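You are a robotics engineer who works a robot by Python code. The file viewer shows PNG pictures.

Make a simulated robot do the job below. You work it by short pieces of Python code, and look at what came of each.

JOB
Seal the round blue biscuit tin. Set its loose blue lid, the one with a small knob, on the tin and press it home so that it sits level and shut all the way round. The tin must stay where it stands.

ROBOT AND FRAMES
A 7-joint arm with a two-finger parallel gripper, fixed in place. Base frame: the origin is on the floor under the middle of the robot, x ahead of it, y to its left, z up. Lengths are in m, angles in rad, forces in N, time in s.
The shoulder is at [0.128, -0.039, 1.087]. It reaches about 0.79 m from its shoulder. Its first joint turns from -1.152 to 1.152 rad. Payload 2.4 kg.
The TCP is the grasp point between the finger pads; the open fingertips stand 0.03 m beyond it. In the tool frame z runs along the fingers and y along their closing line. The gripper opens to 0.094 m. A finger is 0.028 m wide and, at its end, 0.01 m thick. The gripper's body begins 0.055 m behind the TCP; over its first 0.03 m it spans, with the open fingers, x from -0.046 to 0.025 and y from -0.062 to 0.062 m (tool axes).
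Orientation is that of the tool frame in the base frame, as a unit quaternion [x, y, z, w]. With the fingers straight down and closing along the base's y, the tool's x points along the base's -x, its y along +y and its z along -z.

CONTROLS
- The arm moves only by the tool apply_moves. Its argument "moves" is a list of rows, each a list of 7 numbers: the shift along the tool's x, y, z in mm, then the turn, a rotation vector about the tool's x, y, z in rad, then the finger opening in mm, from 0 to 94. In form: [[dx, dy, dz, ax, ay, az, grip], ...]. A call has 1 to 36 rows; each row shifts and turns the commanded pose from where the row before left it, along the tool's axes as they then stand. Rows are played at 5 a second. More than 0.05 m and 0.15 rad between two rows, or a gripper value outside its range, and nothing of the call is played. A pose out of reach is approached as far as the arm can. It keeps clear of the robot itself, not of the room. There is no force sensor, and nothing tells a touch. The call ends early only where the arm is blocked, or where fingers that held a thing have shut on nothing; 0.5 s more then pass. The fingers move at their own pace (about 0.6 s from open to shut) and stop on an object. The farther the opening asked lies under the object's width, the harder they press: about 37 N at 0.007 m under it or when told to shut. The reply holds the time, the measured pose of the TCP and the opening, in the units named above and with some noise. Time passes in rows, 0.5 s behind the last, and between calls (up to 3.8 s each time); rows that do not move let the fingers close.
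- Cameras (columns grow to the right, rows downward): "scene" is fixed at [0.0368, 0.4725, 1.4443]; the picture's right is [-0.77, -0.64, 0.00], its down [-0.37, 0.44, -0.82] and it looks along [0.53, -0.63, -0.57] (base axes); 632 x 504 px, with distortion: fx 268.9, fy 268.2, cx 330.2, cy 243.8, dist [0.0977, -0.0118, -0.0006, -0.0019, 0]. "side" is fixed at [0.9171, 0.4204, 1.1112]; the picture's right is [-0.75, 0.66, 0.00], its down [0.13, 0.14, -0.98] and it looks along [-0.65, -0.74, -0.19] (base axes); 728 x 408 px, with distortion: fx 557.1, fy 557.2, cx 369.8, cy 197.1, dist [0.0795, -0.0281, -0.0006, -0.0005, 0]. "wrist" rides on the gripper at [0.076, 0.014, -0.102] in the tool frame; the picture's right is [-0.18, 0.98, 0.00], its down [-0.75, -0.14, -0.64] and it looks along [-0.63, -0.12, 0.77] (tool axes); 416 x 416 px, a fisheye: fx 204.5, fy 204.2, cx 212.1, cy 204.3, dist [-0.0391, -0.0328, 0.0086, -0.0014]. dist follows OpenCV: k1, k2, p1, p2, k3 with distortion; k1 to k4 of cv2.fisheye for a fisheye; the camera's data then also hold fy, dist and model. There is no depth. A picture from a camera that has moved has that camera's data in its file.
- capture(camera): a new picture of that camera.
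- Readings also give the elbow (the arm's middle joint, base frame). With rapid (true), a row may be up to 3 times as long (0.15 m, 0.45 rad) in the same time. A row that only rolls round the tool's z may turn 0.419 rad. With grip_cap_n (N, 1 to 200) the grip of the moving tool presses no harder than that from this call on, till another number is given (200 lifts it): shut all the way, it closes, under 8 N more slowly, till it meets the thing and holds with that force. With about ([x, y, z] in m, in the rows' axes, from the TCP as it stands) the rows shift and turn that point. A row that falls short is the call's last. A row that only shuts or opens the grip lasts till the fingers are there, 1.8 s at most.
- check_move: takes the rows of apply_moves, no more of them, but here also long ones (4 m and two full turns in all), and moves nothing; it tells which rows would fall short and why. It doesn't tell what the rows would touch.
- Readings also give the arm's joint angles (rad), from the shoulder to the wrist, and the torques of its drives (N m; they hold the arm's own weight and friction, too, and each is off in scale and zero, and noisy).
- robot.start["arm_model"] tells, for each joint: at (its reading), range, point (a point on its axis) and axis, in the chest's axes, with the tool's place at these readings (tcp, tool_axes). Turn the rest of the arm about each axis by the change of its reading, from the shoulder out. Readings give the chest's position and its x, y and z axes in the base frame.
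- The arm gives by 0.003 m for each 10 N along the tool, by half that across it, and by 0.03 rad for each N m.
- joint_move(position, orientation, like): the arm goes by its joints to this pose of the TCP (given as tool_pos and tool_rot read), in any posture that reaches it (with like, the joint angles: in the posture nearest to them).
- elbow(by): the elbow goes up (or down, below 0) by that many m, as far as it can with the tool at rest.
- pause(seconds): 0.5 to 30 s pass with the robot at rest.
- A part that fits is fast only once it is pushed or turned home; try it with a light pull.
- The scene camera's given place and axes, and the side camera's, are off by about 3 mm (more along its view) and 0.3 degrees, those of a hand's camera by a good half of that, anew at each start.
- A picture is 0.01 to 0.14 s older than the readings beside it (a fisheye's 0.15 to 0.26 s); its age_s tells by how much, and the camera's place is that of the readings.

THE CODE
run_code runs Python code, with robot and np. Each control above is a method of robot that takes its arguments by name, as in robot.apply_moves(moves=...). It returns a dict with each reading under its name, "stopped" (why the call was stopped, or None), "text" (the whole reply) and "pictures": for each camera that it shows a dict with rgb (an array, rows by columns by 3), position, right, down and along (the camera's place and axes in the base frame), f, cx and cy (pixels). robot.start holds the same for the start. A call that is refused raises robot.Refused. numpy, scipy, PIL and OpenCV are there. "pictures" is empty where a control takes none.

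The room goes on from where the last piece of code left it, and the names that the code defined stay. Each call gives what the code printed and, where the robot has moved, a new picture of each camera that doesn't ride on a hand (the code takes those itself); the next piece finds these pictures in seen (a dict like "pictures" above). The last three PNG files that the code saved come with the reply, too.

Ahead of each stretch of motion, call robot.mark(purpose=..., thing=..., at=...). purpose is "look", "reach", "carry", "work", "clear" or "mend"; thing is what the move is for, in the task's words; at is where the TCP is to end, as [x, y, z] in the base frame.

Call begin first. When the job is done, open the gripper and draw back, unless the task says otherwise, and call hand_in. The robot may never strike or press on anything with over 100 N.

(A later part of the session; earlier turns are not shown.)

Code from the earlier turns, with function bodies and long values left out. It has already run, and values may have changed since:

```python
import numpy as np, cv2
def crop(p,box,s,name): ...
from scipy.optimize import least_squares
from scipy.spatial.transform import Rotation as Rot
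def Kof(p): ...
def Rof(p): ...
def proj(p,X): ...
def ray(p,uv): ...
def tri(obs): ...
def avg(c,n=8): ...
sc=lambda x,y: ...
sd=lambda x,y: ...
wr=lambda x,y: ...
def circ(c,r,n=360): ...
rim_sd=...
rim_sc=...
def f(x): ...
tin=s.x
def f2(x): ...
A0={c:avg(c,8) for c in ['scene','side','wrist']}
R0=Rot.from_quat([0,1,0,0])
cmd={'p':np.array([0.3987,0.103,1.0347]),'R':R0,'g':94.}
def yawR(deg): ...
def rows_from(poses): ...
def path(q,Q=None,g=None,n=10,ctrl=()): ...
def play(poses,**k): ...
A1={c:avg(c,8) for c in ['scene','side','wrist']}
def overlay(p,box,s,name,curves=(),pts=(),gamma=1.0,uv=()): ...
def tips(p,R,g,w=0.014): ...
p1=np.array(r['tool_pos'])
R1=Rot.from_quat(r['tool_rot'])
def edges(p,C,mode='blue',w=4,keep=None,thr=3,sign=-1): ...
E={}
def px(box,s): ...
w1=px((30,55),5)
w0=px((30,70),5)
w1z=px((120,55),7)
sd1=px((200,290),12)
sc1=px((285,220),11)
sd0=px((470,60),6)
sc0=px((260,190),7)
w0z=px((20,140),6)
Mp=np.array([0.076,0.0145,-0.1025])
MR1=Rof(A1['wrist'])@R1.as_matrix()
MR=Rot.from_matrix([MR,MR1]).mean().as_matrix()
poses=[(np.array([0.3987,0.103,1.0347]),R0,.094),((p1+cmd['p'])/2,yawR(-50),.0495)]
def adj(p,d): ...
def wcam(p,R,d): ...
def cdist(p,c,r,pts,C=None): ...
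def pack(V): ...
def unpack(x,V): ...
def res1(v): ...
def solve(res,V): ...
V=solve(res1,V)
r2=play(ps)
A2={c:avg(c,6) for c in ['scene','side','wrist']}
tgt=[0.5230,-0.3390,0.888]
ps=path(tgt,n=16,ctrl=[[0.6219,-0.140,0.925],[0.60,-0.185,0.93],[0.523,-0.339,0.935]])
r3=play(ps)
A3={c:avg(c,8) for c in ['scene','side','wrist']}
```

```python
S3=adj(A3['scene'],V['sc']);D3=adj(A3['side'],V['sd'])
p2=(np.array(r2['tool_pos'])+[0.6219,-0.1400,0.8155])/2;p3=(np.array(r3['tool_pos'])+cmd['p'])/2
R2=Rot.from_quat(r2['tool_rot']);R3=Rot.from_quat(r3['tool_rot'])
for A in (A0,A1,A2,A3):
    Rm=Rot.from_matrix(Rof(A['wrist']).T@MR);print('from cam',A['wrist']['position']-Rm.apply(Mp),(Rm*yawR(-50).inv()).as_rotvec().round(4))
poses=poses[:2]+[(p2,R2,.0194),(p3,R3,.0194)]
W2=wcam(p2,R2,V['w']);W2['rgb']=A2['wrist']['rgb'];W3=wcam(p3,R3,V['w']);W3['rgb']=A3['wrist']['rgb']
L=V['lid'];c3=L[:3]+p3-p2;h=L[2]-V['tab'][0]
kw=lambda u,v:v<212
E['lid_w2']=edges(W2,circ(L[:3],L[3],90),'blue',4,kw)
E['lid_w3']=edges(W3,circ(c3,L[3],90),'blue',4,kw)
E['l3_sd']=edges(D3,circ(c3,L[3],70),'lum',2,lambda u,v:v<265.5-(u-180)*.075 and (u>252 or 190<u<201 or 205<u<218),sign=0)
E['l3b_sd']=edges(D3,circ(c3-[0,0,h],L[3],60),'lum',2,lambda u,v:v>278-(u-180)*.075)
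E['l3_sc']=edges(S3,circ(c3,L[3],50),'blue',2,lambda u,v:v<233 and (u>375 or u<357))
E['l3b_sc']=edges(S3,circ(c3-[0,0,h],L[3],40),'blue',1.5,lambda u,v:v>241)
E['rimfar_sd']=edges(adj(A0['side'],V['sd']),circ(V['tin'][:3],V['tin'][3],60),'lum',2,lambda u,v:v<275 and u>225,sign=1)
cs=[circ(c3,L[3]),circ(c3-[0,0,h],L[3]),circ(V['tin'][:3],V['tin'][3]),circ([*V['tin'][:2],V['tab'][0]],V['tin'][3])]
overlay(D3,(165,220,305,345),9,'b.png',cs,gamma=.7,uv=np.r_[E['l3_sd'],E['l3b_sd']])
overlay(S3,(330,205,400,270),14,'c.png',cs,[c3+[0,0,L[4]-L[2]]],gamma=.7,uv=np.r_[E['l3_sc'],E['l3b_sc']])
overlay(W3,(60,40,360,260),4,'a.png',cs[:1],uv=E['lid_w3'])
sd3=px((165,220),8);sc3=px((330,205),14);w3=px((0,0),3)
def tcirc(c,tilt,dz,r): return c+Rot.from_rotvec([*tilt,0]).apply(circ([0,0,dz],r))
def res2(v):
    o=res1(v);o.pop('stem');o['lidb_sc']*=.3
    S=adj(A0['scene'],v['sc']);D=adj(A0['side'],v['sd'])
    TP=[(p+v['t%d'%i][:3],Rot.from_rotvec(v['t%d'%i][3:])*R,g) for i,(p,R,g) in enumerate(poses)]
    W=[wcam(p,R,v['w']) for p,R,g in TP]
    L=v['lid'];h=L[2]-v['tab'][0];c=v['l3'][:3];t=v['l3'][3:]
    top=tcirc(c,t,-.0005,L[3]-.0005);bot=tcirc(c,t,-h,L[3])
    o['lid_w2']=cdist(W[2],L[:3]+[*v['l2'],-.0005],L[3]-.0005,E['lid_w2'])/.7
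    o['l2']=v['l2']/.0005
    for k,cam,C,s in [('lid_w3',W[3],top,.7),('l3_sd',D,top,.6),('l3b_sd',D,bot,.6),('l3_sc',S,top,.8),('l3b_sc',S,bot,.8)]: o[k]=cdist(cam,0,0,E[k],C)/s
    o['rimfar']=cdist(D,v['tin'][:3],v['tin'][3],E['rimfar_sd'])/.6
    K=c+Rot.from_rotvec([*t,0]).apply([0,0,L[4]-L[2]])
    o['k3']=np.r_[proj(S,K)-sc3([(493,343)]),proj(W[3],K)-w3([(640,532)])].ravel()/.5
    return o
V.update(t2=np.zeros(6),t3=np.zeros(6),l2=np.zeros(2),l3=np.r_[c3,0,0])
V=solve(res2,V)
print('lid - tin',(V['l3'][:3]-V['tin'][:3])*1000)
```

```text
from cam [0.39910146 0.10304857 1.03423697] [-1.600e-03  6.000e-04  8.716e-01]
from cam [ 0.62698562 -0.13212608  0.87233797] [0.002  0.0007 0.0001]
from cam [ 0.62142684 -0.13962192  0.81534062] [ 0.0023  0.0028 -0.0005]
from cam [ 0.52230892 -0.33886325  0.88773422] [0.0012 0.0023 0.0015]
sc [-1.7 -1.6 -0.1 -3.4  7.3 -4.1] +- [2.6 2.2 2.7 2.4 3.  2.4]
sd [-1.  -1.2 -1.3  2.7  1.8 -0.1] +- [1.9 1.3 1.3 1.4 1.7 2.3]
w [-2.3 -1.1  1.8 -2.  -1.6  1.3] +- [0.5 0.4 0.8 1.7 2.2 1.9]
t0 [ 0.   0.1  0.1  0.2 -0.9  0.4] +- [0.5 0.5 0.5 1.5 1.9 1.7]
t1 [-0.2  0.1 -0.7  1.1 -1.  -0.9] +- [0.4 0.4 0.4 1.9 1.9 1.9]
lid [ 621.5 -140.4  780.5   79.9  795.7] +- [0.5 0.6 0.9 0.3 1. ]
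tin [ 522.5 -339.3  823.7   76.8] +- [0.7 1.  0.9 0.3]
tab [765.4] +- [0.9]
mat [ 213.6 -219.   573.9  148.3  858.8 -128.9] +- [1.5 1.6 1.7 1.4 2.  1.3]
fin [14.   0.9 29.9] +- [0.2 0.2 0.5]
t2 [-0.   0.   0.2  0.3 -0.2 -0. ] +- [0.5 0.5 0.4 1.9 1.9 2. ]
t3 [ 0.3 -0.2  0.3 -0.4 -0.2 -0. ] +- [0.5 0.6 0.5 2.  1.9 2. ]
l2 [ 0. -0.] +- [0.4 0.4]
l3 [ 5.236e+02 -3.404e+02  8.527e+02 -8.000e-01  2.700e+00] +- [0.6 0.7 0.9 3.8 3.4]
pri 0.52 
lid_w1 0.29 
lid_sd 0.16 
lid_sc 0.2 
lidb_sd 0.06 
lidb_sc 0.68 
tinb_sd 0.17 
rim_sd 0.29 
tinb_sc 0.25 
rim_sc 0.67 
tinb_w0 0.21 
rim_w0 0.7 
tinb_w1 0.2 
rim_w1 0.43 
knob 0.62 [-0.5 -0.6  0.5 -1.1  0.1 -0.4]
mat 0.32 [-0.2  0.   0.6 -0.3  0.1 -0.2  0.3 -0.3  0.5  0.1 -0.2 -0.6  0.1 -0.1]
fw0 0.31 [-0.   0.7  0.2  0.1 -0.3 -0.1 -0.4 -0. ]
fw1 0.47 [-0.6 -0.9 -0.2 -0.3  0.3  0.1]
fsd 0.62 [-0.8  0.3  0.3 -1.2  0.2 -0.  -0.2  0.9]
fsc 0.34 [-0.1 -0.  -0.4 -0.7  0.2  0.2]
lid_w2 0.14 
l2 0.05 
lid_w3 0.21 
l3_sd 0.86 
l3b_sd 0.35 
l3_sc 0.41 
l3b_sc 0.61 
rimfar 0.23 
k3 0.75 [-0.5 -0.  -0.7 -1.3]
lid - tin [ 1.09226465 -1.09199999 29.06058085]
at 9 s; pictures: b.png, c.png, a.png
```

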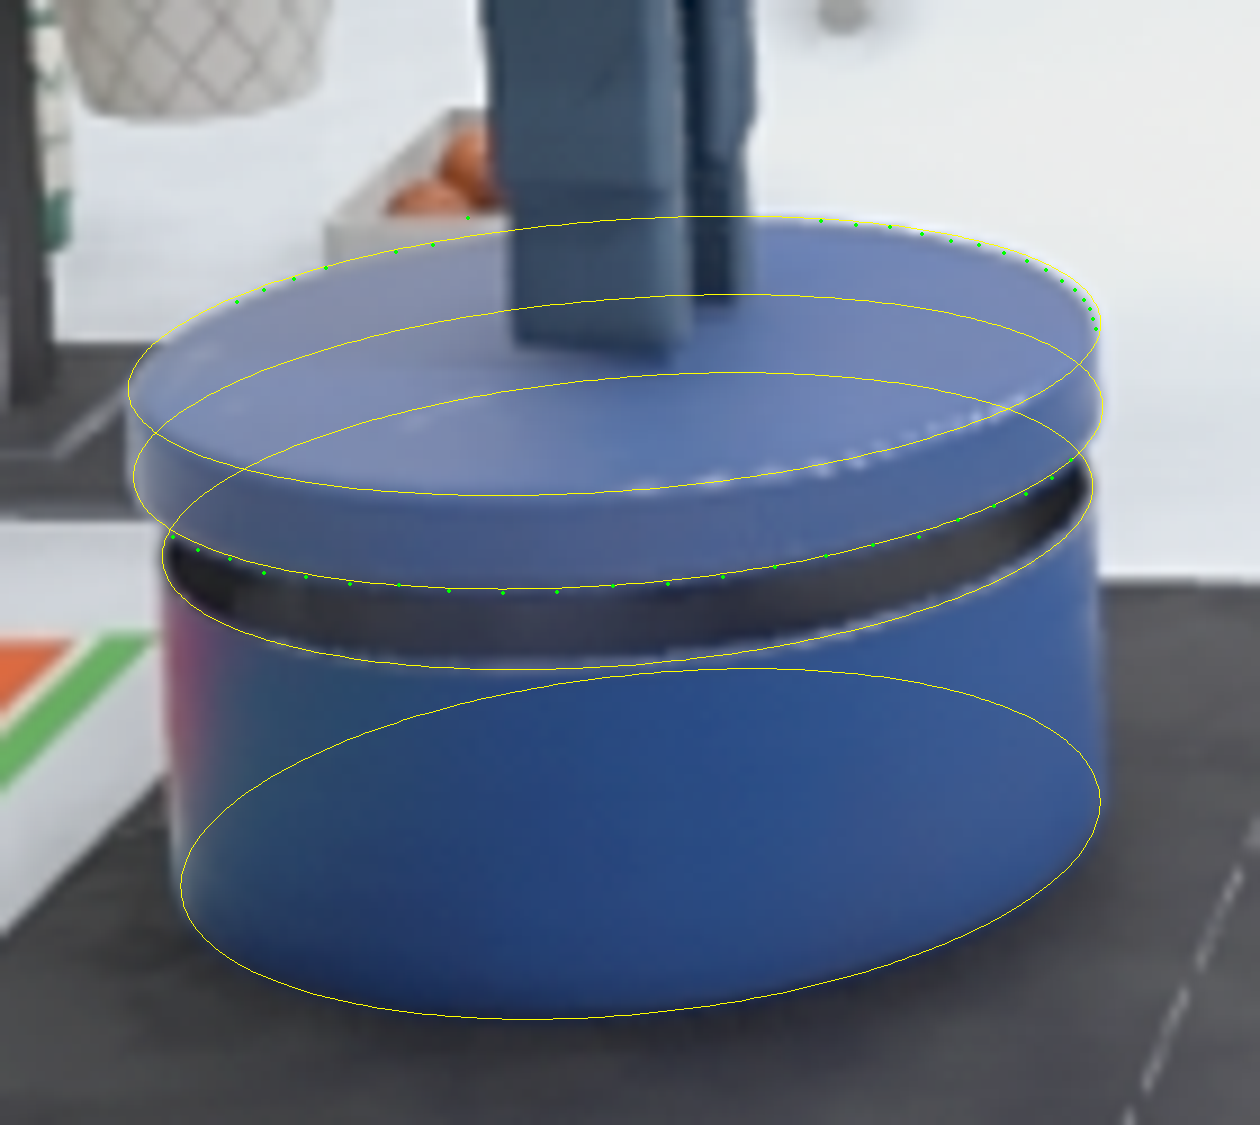

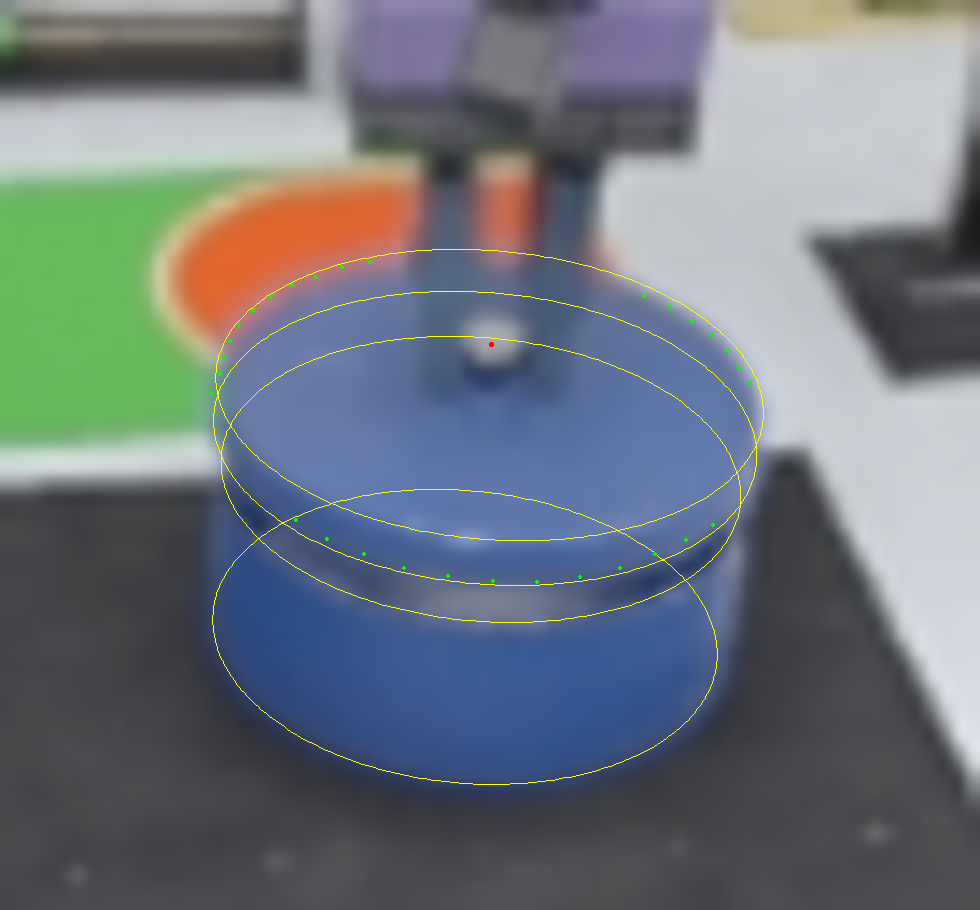

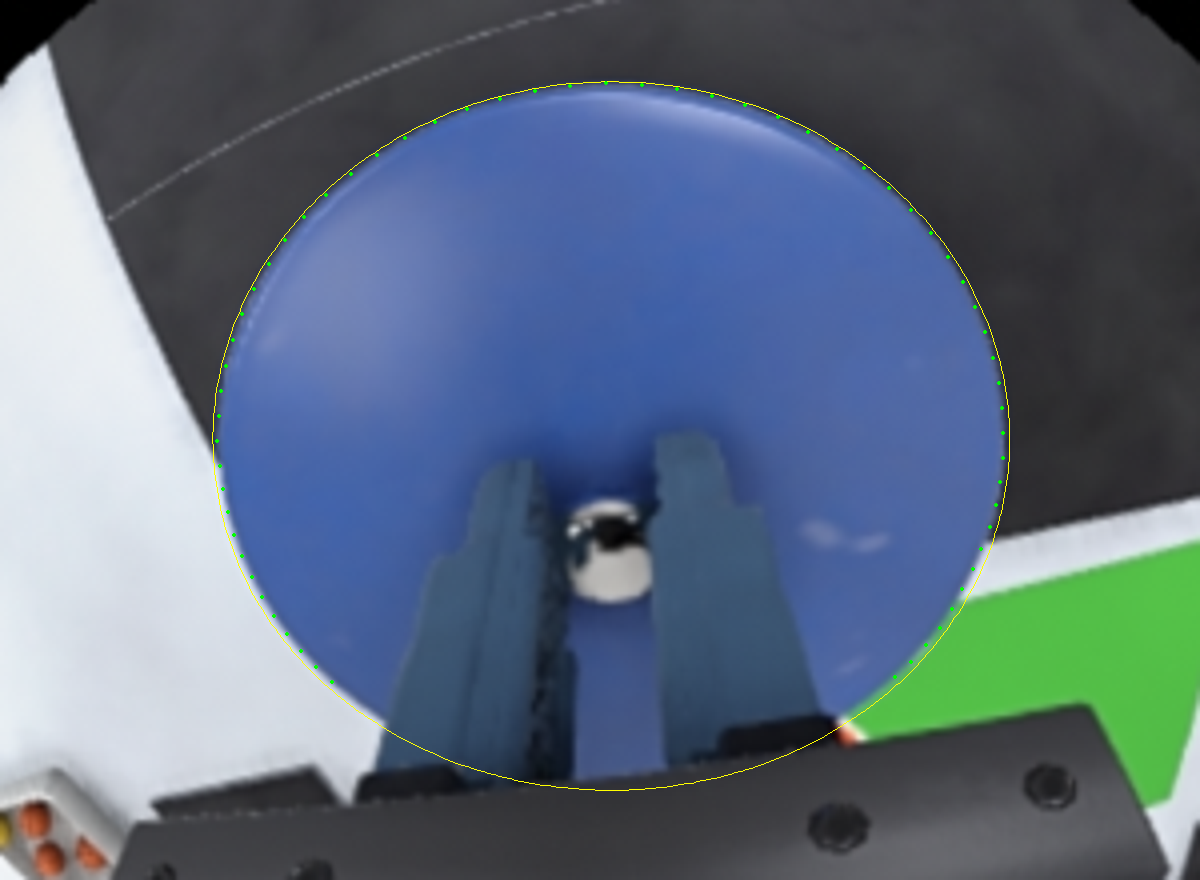

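```python
tgt=[0.5219,-0.3380,0.866]
robot.mark(purpose='carry',thing='blue lid',at=tgt)
r4=play(path(tgt,n=6,ctrl=[[0.5219,-0.338,0.883],[0.5219,-0.338,0.874]]))
def look(r):
    A={c:avg(c,8) for c in ['scene','side','wrist']}
    S=adj(A['scene'],V['sc']);D=adj(A['side'],V['sd'])
    T=V['tin'];h=V['lid'][2]-V['tab'][0];c=T[:3]+[0,0,.001]
    cs=[circ(c,V['lid'][3]),circ(c-[0,0,h],V['lid'][3]),circ([*T[:2],V['tab'][0]],T[3])]
    overlay(D,(165,220,305,345),8,'b.png',cs,gamma=.7)
    overlay(S,(330,205,400,270),12,'c.png',gamma=.7)
    overlay(A['wrist'],(60,40,360,260),4,'a.png',uv=E['lid_w3'])
    return A
A4=look(r4)
```

```text
clock: 10.3
tool_pos: [0.523, -0.3369, 0.8669]
tool_rot: [0.422, 0.906, 0.0, -0.001]
opening: 0.0194
joint angles: [0.688, -0.143, 1.108, 1.201, -0.002, 0.836, 0.33]
joint torques: [-0.27, -0.74, -7.49, -2.38, 0.28, 0.13, -0.03]
elbow: [0.3348, -0.2281, 1.2278]
joints allow a turn about the tool's z of: [2.793, -3.316]
chest position: [0.0008, -0.0007, 1.1197]
chest axes: [[1.0, 0.0, 0.0], [0.0, 1.0, 0.0], [0.0, 0.0, 1.0]]
stopped None err mm [1.1 1.1 0.9] rot [0.0008 0.0018 0.0009]
at 10 s; pictures: scene, side, b.png, c.png, a.png
```

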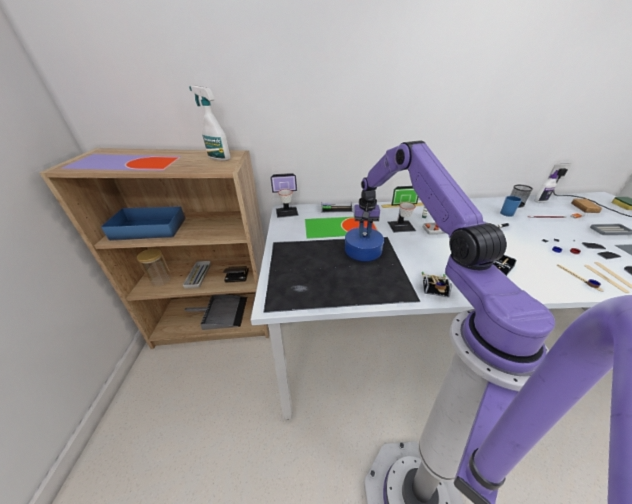

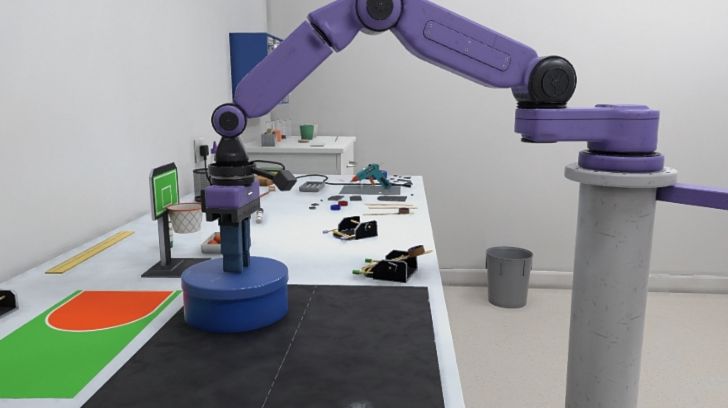

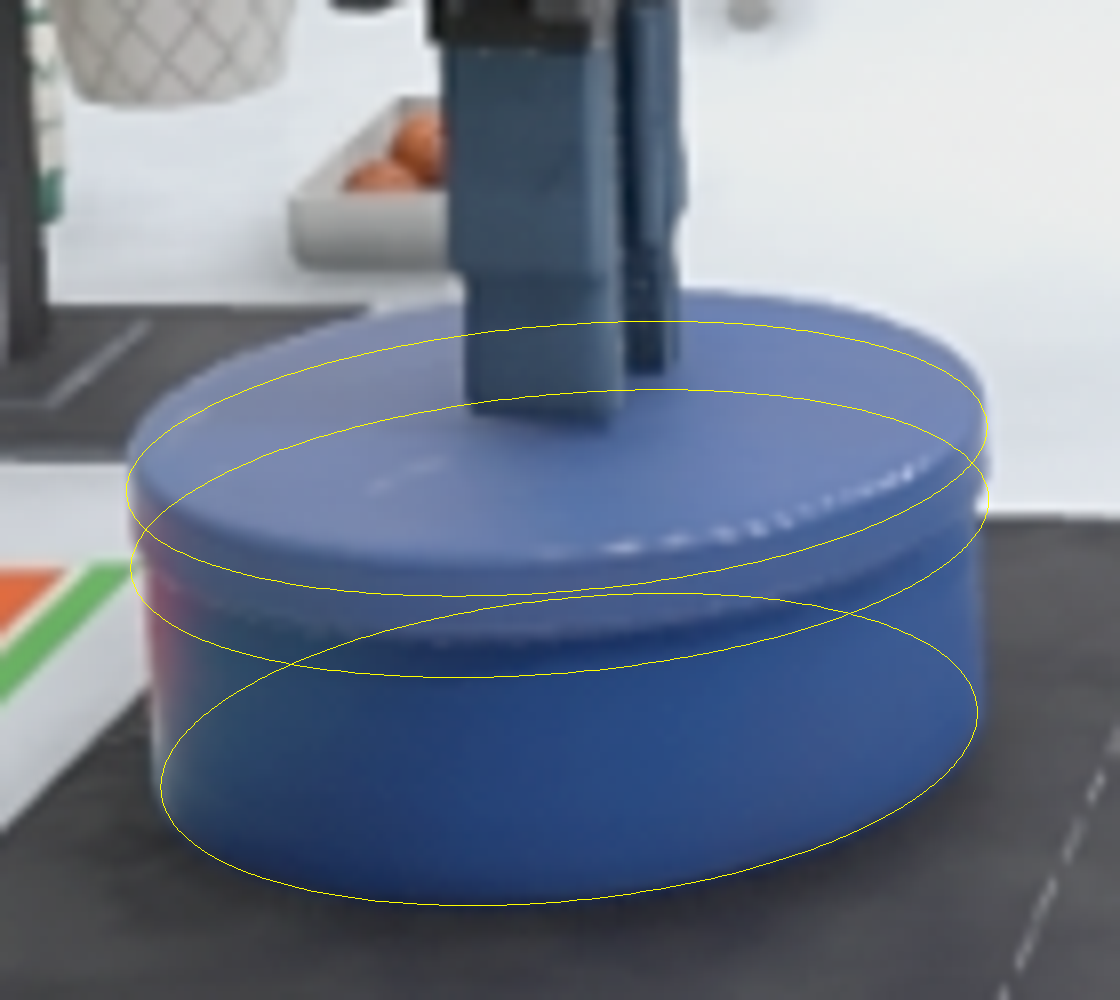

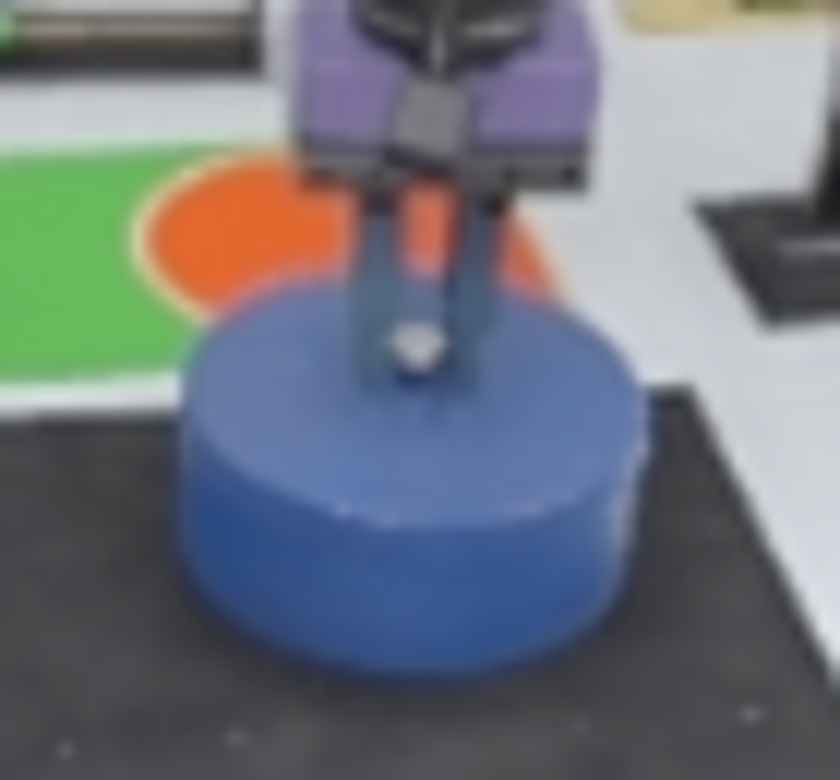

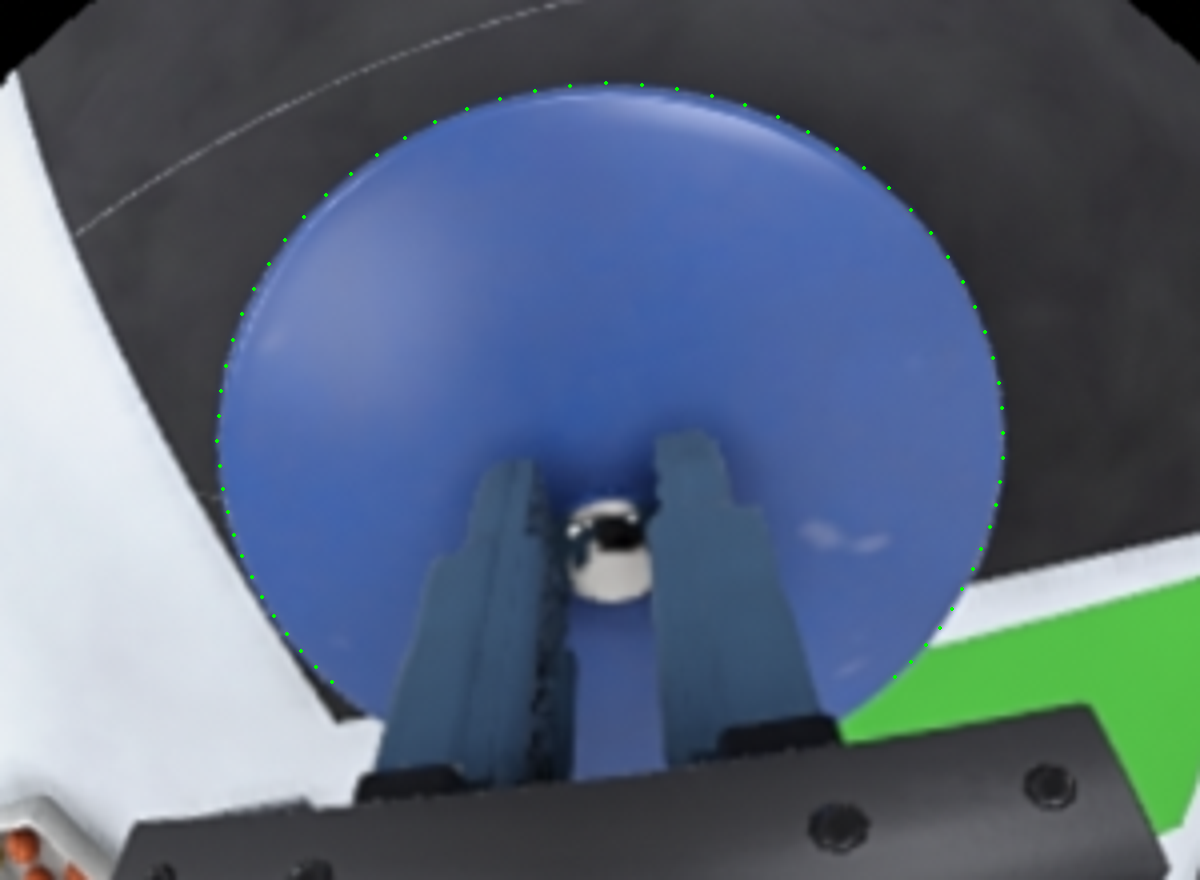

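```python
tgt=[0.5221,-0.3378,0.849]
robot.mark(purpose='work',thing='blue lid',at=tgt)
r5=play(path(tgt,n=6))
A5=look(r5)
def lidfit(A,z0):
    D=adj(A['side'],V['sd']);T=V['tin'];R=V['lid'][3];h=V['lid'][2]-V['tab'][0];c=np.array([T[0],T[1],z0]);v0=proj(D,c)[0,1]
    a=edges(D,circ(c,R,90),'blue',3,lambda u,v:v<v0+1-(u-235)*.075 and (u>253 or u<220))
    b=edges(D,circ(c-[0,0,h],R,70),'lum',3,lambda u,v:v>v0+16-(u-235)*.075,thr=1)
    f=lambda x:np.r_[cdist(D,0,0,a,tcirc(np.r_[T[:2]+x[3:],x[0]],x[1:3],-.0005,R-.0005)),cdist(D,0,0,b,tcirc(np.r_[T[:2]+x[3:],x[0]],x[1:3],-h,R)),x[3:]/.001]
    s=least_squares(f,[z0,0,0,0,0],x_scale=.001,loss='soft_l1',f_scale=.4)
    print('top above rim mm',round((s.x[0]-T[2])*1000,1),'tilt deg',np.degrees(s.x[1:3]).round(2),'xy',(s.x[3:]*1000).round(1),'rms',s.fun.std().round(2),len(a),len(b))
lidfit(A4,.832);lidfit(A5,.827)
```

```text
clock: 11.6
tool_pos: [0.5228, -0.3385, 0.8625]
tool_rot: [0.421, 0.907, 0.001, -0.003]
opening: 0.0194
joint angles: [0.686, -0.14, 1.129, 1.182, 0.003, 0.836, 0.323]
joint torques: [-0.6, -0.26, -0.03, -0.6, 0.09, -1.15, 0.01]
elbow: [0.3372, -0.2253, 1.2202]
joints allow a turn about the tool's z of: [2.793, -3.316]
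chest position: [0.0003, -0.0004, 1.1197]
chest axes: [[1.0, 0.0, 0.0005], [0.0, 1.0, -0.0003], [-0.0005, 0.0003, 1.0]]
stopped None err mm [ 0.7 -0.7 13.5] rot [0.0043 0.0046 0.0035]
top above rim mm 8.3 tilt deg [-0.44 -0.28] xy [ 0.1 -0.2] rms 0.38 37 25
top above rim mm 2.1 tilt deg [ 0.15 -0.17] xy [ 0.3 -0.3] rms 0.44 36 24
at 12 s; pictures: scene, side, b.png, c.png, a.png
```

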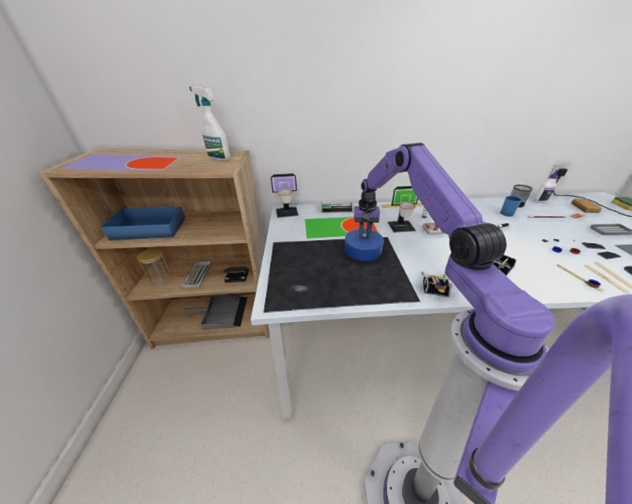

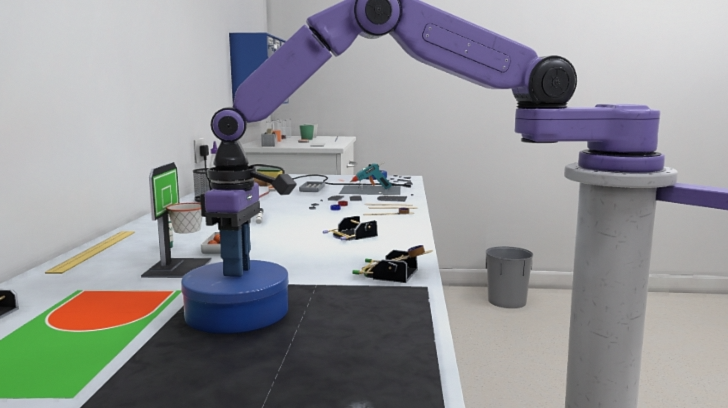

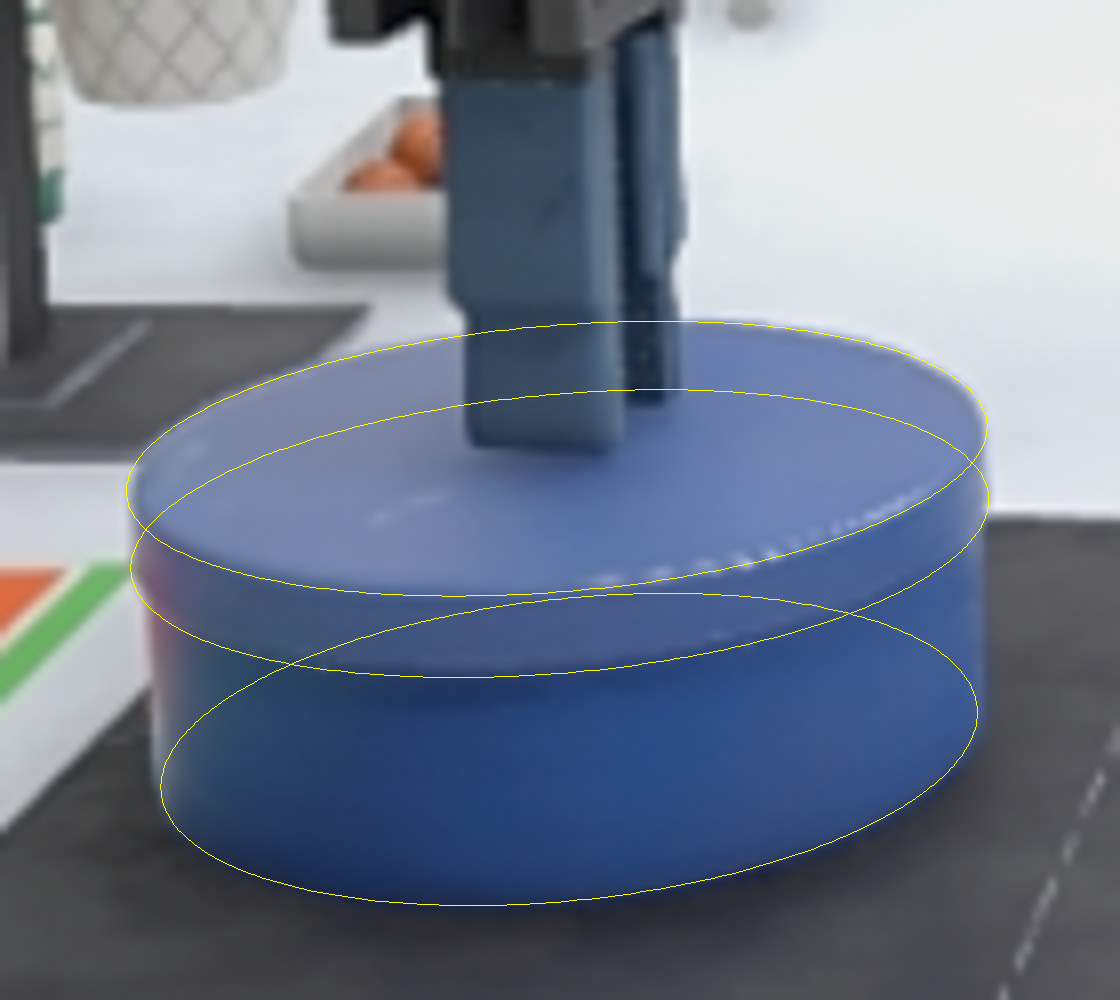

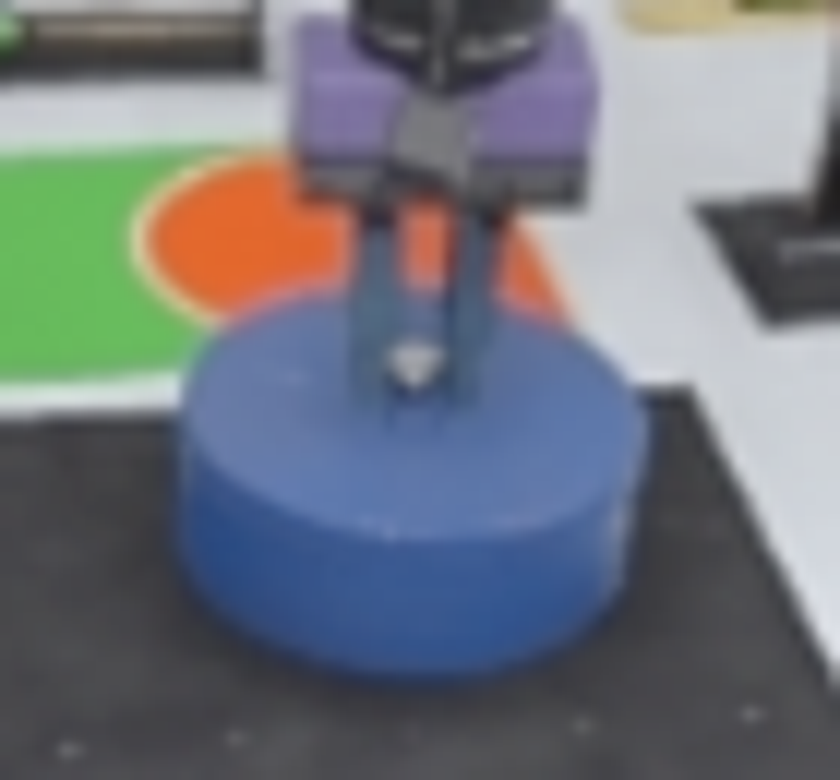

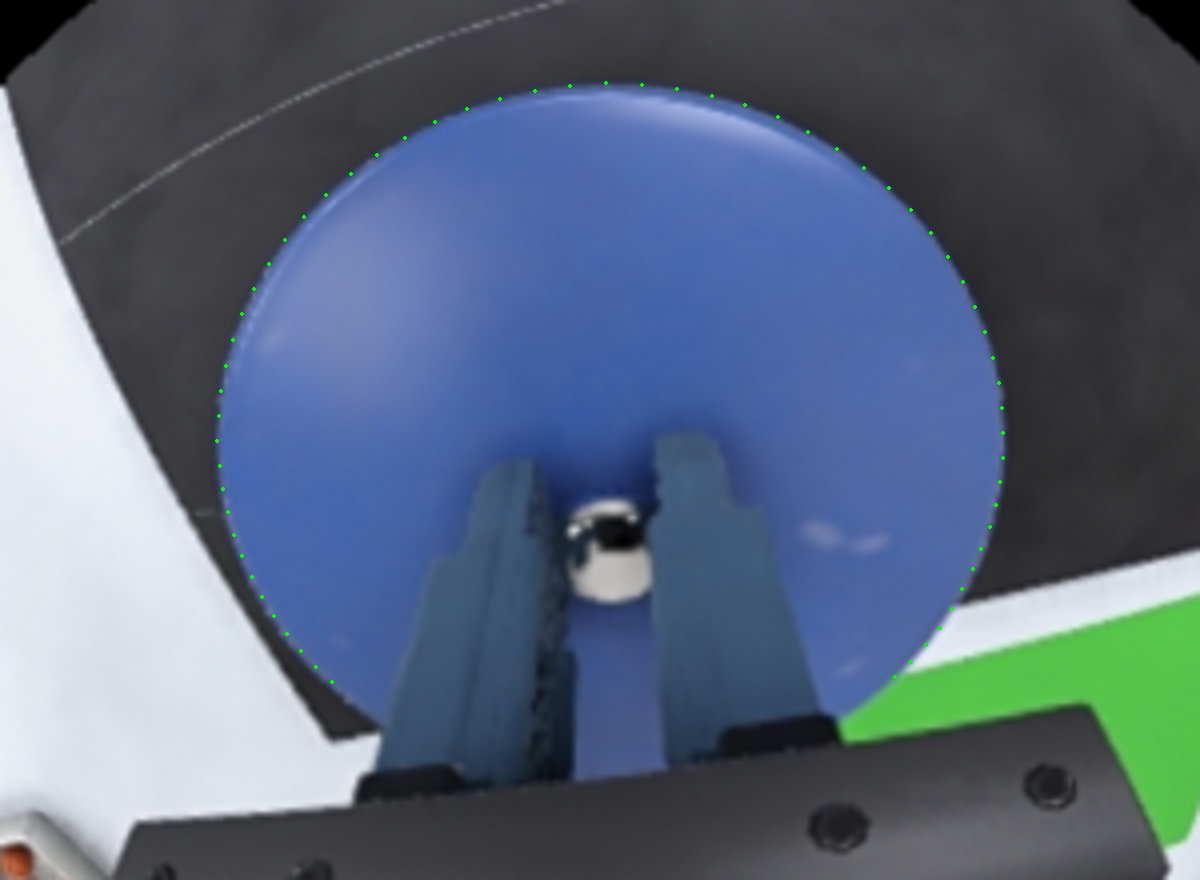

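```python
tgt=[0.5221,-0.3378,0.842]
robot.mark(purpose='work',thing='blue lid',at=tgt)
r6=play(path(tgt,n=3))
A6=look(r6)
lidfit(A6,.826)
for A in (A4,A5,A6):
    Rm=Rot.from_matrix(Rof(A['wrist']).T@MR);print('from cam',A['wrist']['position']-Rm.apply(Mp))
```

```text
clock: 12.8
tool_pos: [0.5247, -0.3376, 0.8622]
tool_rot: [0.422, 0.906, 0.0, -0.002]
opening: 0.0194
joint angles: [0.681, -0.134, 1.127, 1.178, 0.002, 0.838, 0.325]
joint torques: [-0.16, -0.16, -5.98, -1.81, -0.06, -0.26, 0.02]
elbow: [0.3388, -0.2298, 1.2209]
joints allow a turn about the tool's z of: [2.793, -3.316]
chest position: [0.0007, -0.0006, 1.1197]
chest axes: [[1.0, 0.0, 0.0001], [0.0, 1.0, -0.0001], [-0.0001, 0.0001, 1.0]]
stopped in row 3: the arm was blocked; the commanded pose is now the measured one
stopped stopped in row 3: the arm was blocked; the commanded pose is now the measured one err mm [ 2.6  0.2 20.2] rot [0.0017 0.0036 0.0009]
top above rim mm 3.2 tilt deg [0.5  0.12] xy [ 1.5 -0.9] rms 0.54 36 24
from cam [ 0.52224241 -0.33763995  0.86859687]
from cam [ 0.52269639 -0.3373779   0.86140648]
from cam [ 0.52297552 -0.33901204  0.86241747]
at 13 s; pictures: scene, side, b.png, c.png, a.png
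```

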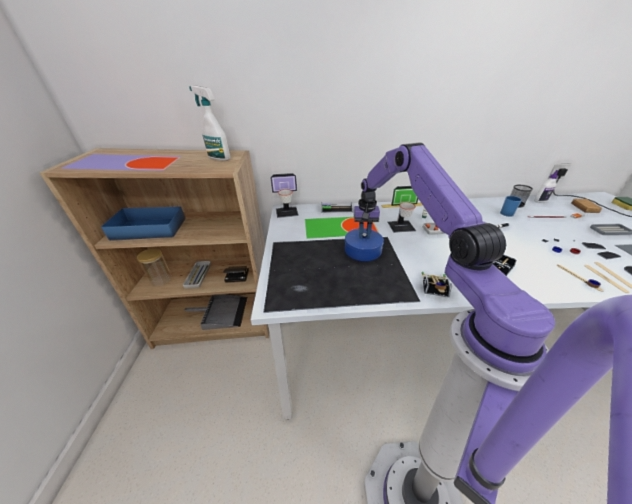

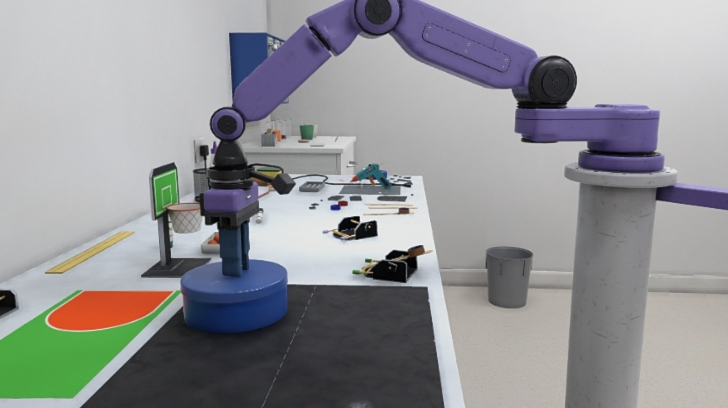

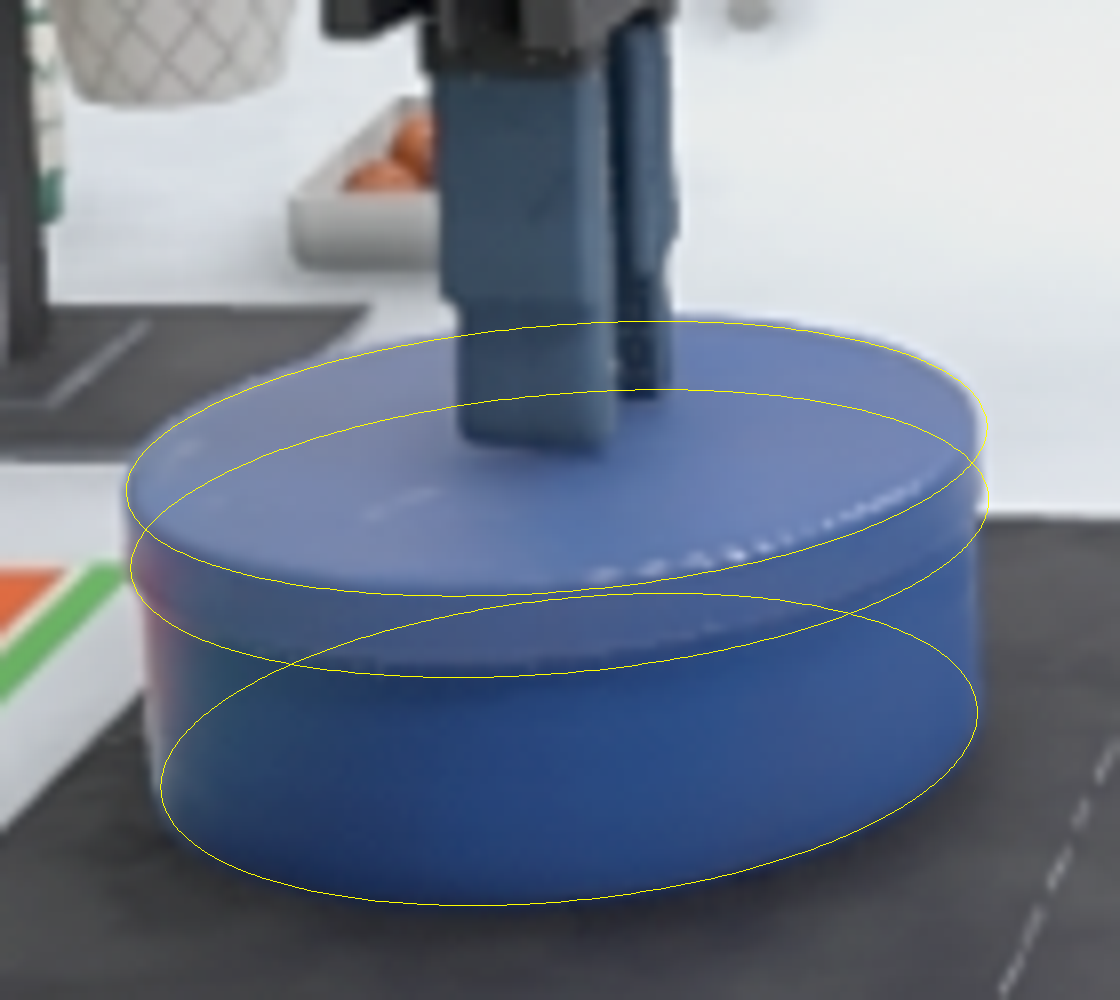

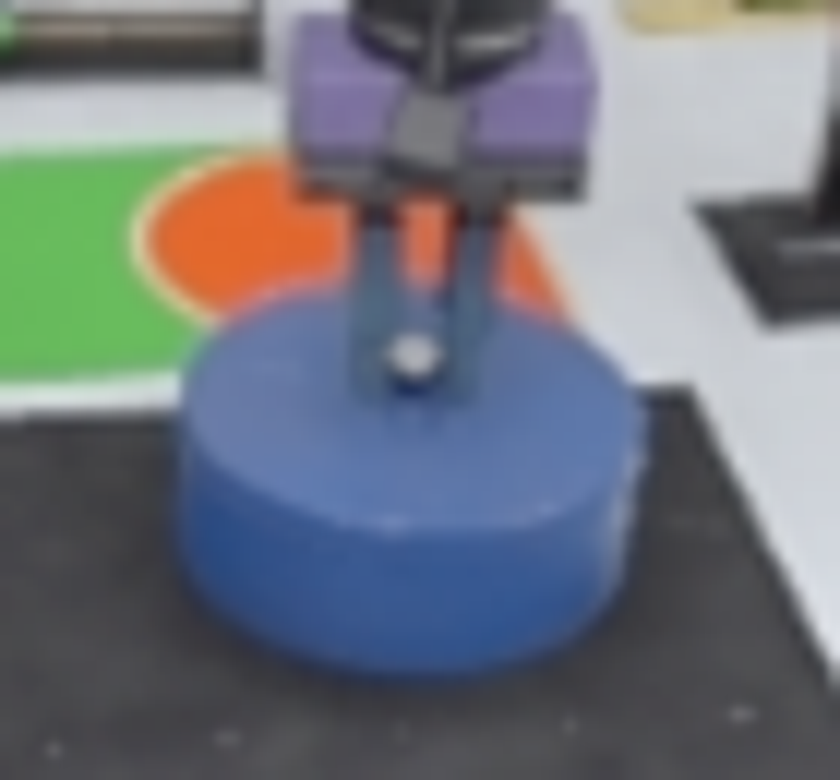

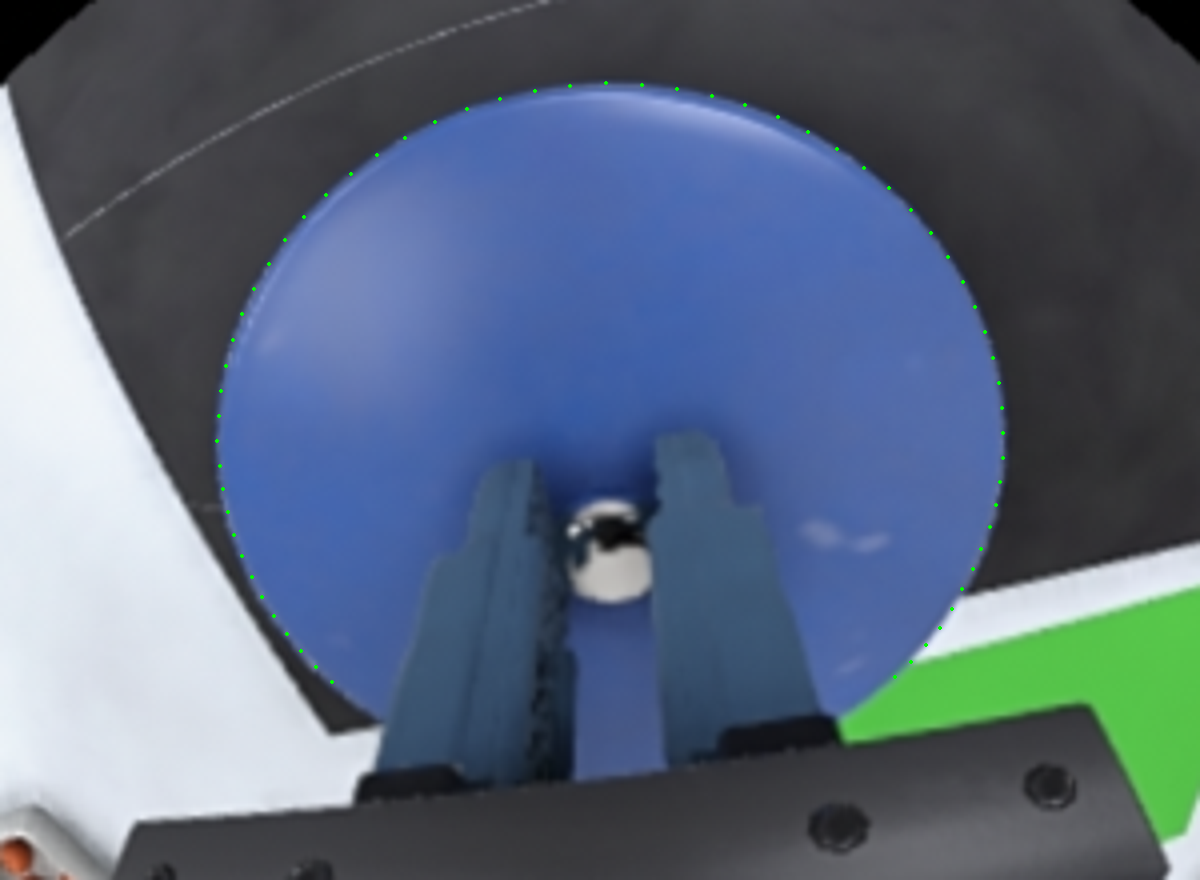

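```python
cmd['p']=np.array([0.5238,-0.3384,0.8623]);cmd['R']=Rot.from_quat(r6['tool_rot'])
tgt=[0.5235,-0.3382,0.8673]
robot.mark(purpose='work',thing='blue lid',at=tgt)
r7=play(path(tgt,n=3))
A7=look(r7)
lidfit(A7,.830)
def tinb(A):
    D=adj(A['side'],V['sd']);T=V['tin'];c=[T[0],T[1],V['tab'][0]+.0005]
    e=edges(D,circ(c,T[3],50),'blue',5,lambda u,v:v>322-(u-184)*.085)
    print('tin bottom px',cdist(D,c,T[3],e).round(1))
for A in (A0,A5,A6,A7): tinb(A)
```

```text
clock: 13.5
tool_pos: [0.5227, -0.3389, 0.8646]
tool_rot: [0.422, 0.907, 0.0, -0.002]
opening: 0.0194
joint angles: [0.682, -0.134, 1.122, 1.185, 0.002, 0.838, 0.323]
joint torques: [0.4, 0.18, -7.79, -2.47, -0.11, 0.05, -0.02]
elbow: [0.337, -0.2265, 1.2229]
joints allow a turn about the tool's z of: [2.793, -3.316]
chest position: [0.0008, -0.0007, 1.1197]
chest axes: [[1.0, 0.0, 0.0], [0.0, 1.0, 0.0], [0.0, 0.0, 1.0]]
stopped None err mm [-0.8 -0.7 -2.7] rot [ 0.     -0.      0.0008]
top above rim mm 4.7 tilt deg [ 0.55 -0.04] xy [ 1.  -0.6] rms 0.36 37 23
tin bottom px [-0.3 -0.2 -0.1  0.  -0.1 -0.2  0.1  0.   0.   0.  -0.1  0.1  0.   0.
  0.  -0.1 -0.1 -0.1 -0.1 -0.4]
tin bottom px [-0.5 -0.5 -0.6 -0.4 -0.4 -0.4 -0.3 -0.4 -0.3 -0.3 -0.5 -0.4 -0.4 -0.6
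 -0.4 -0.4 -0.5 -0.5 -0.5 -0.3]
tin bottom px [-0.8 -0.6 -0.7 -0.5 -0.5 -0.4 -0.3 -0.3 -0.3 -0.3 -0.3 -0.3 -0.2 -0.3
 -0.2 -0.2 -0.2 -0.2 -0.1 -0.8]
tin bottom px [-0.7 -0.6 -0.6 -0.4 -0.5 -0.4 -0.5 -0.3 -0.3 -0.2 -0.3 -0.2 -0.3 -0.2
 -0.2 -0.2 -0.2 -0.2 -0.1 -0.8]
at 13 s; pictures: scene, side, b.png, c.png, a.png
```

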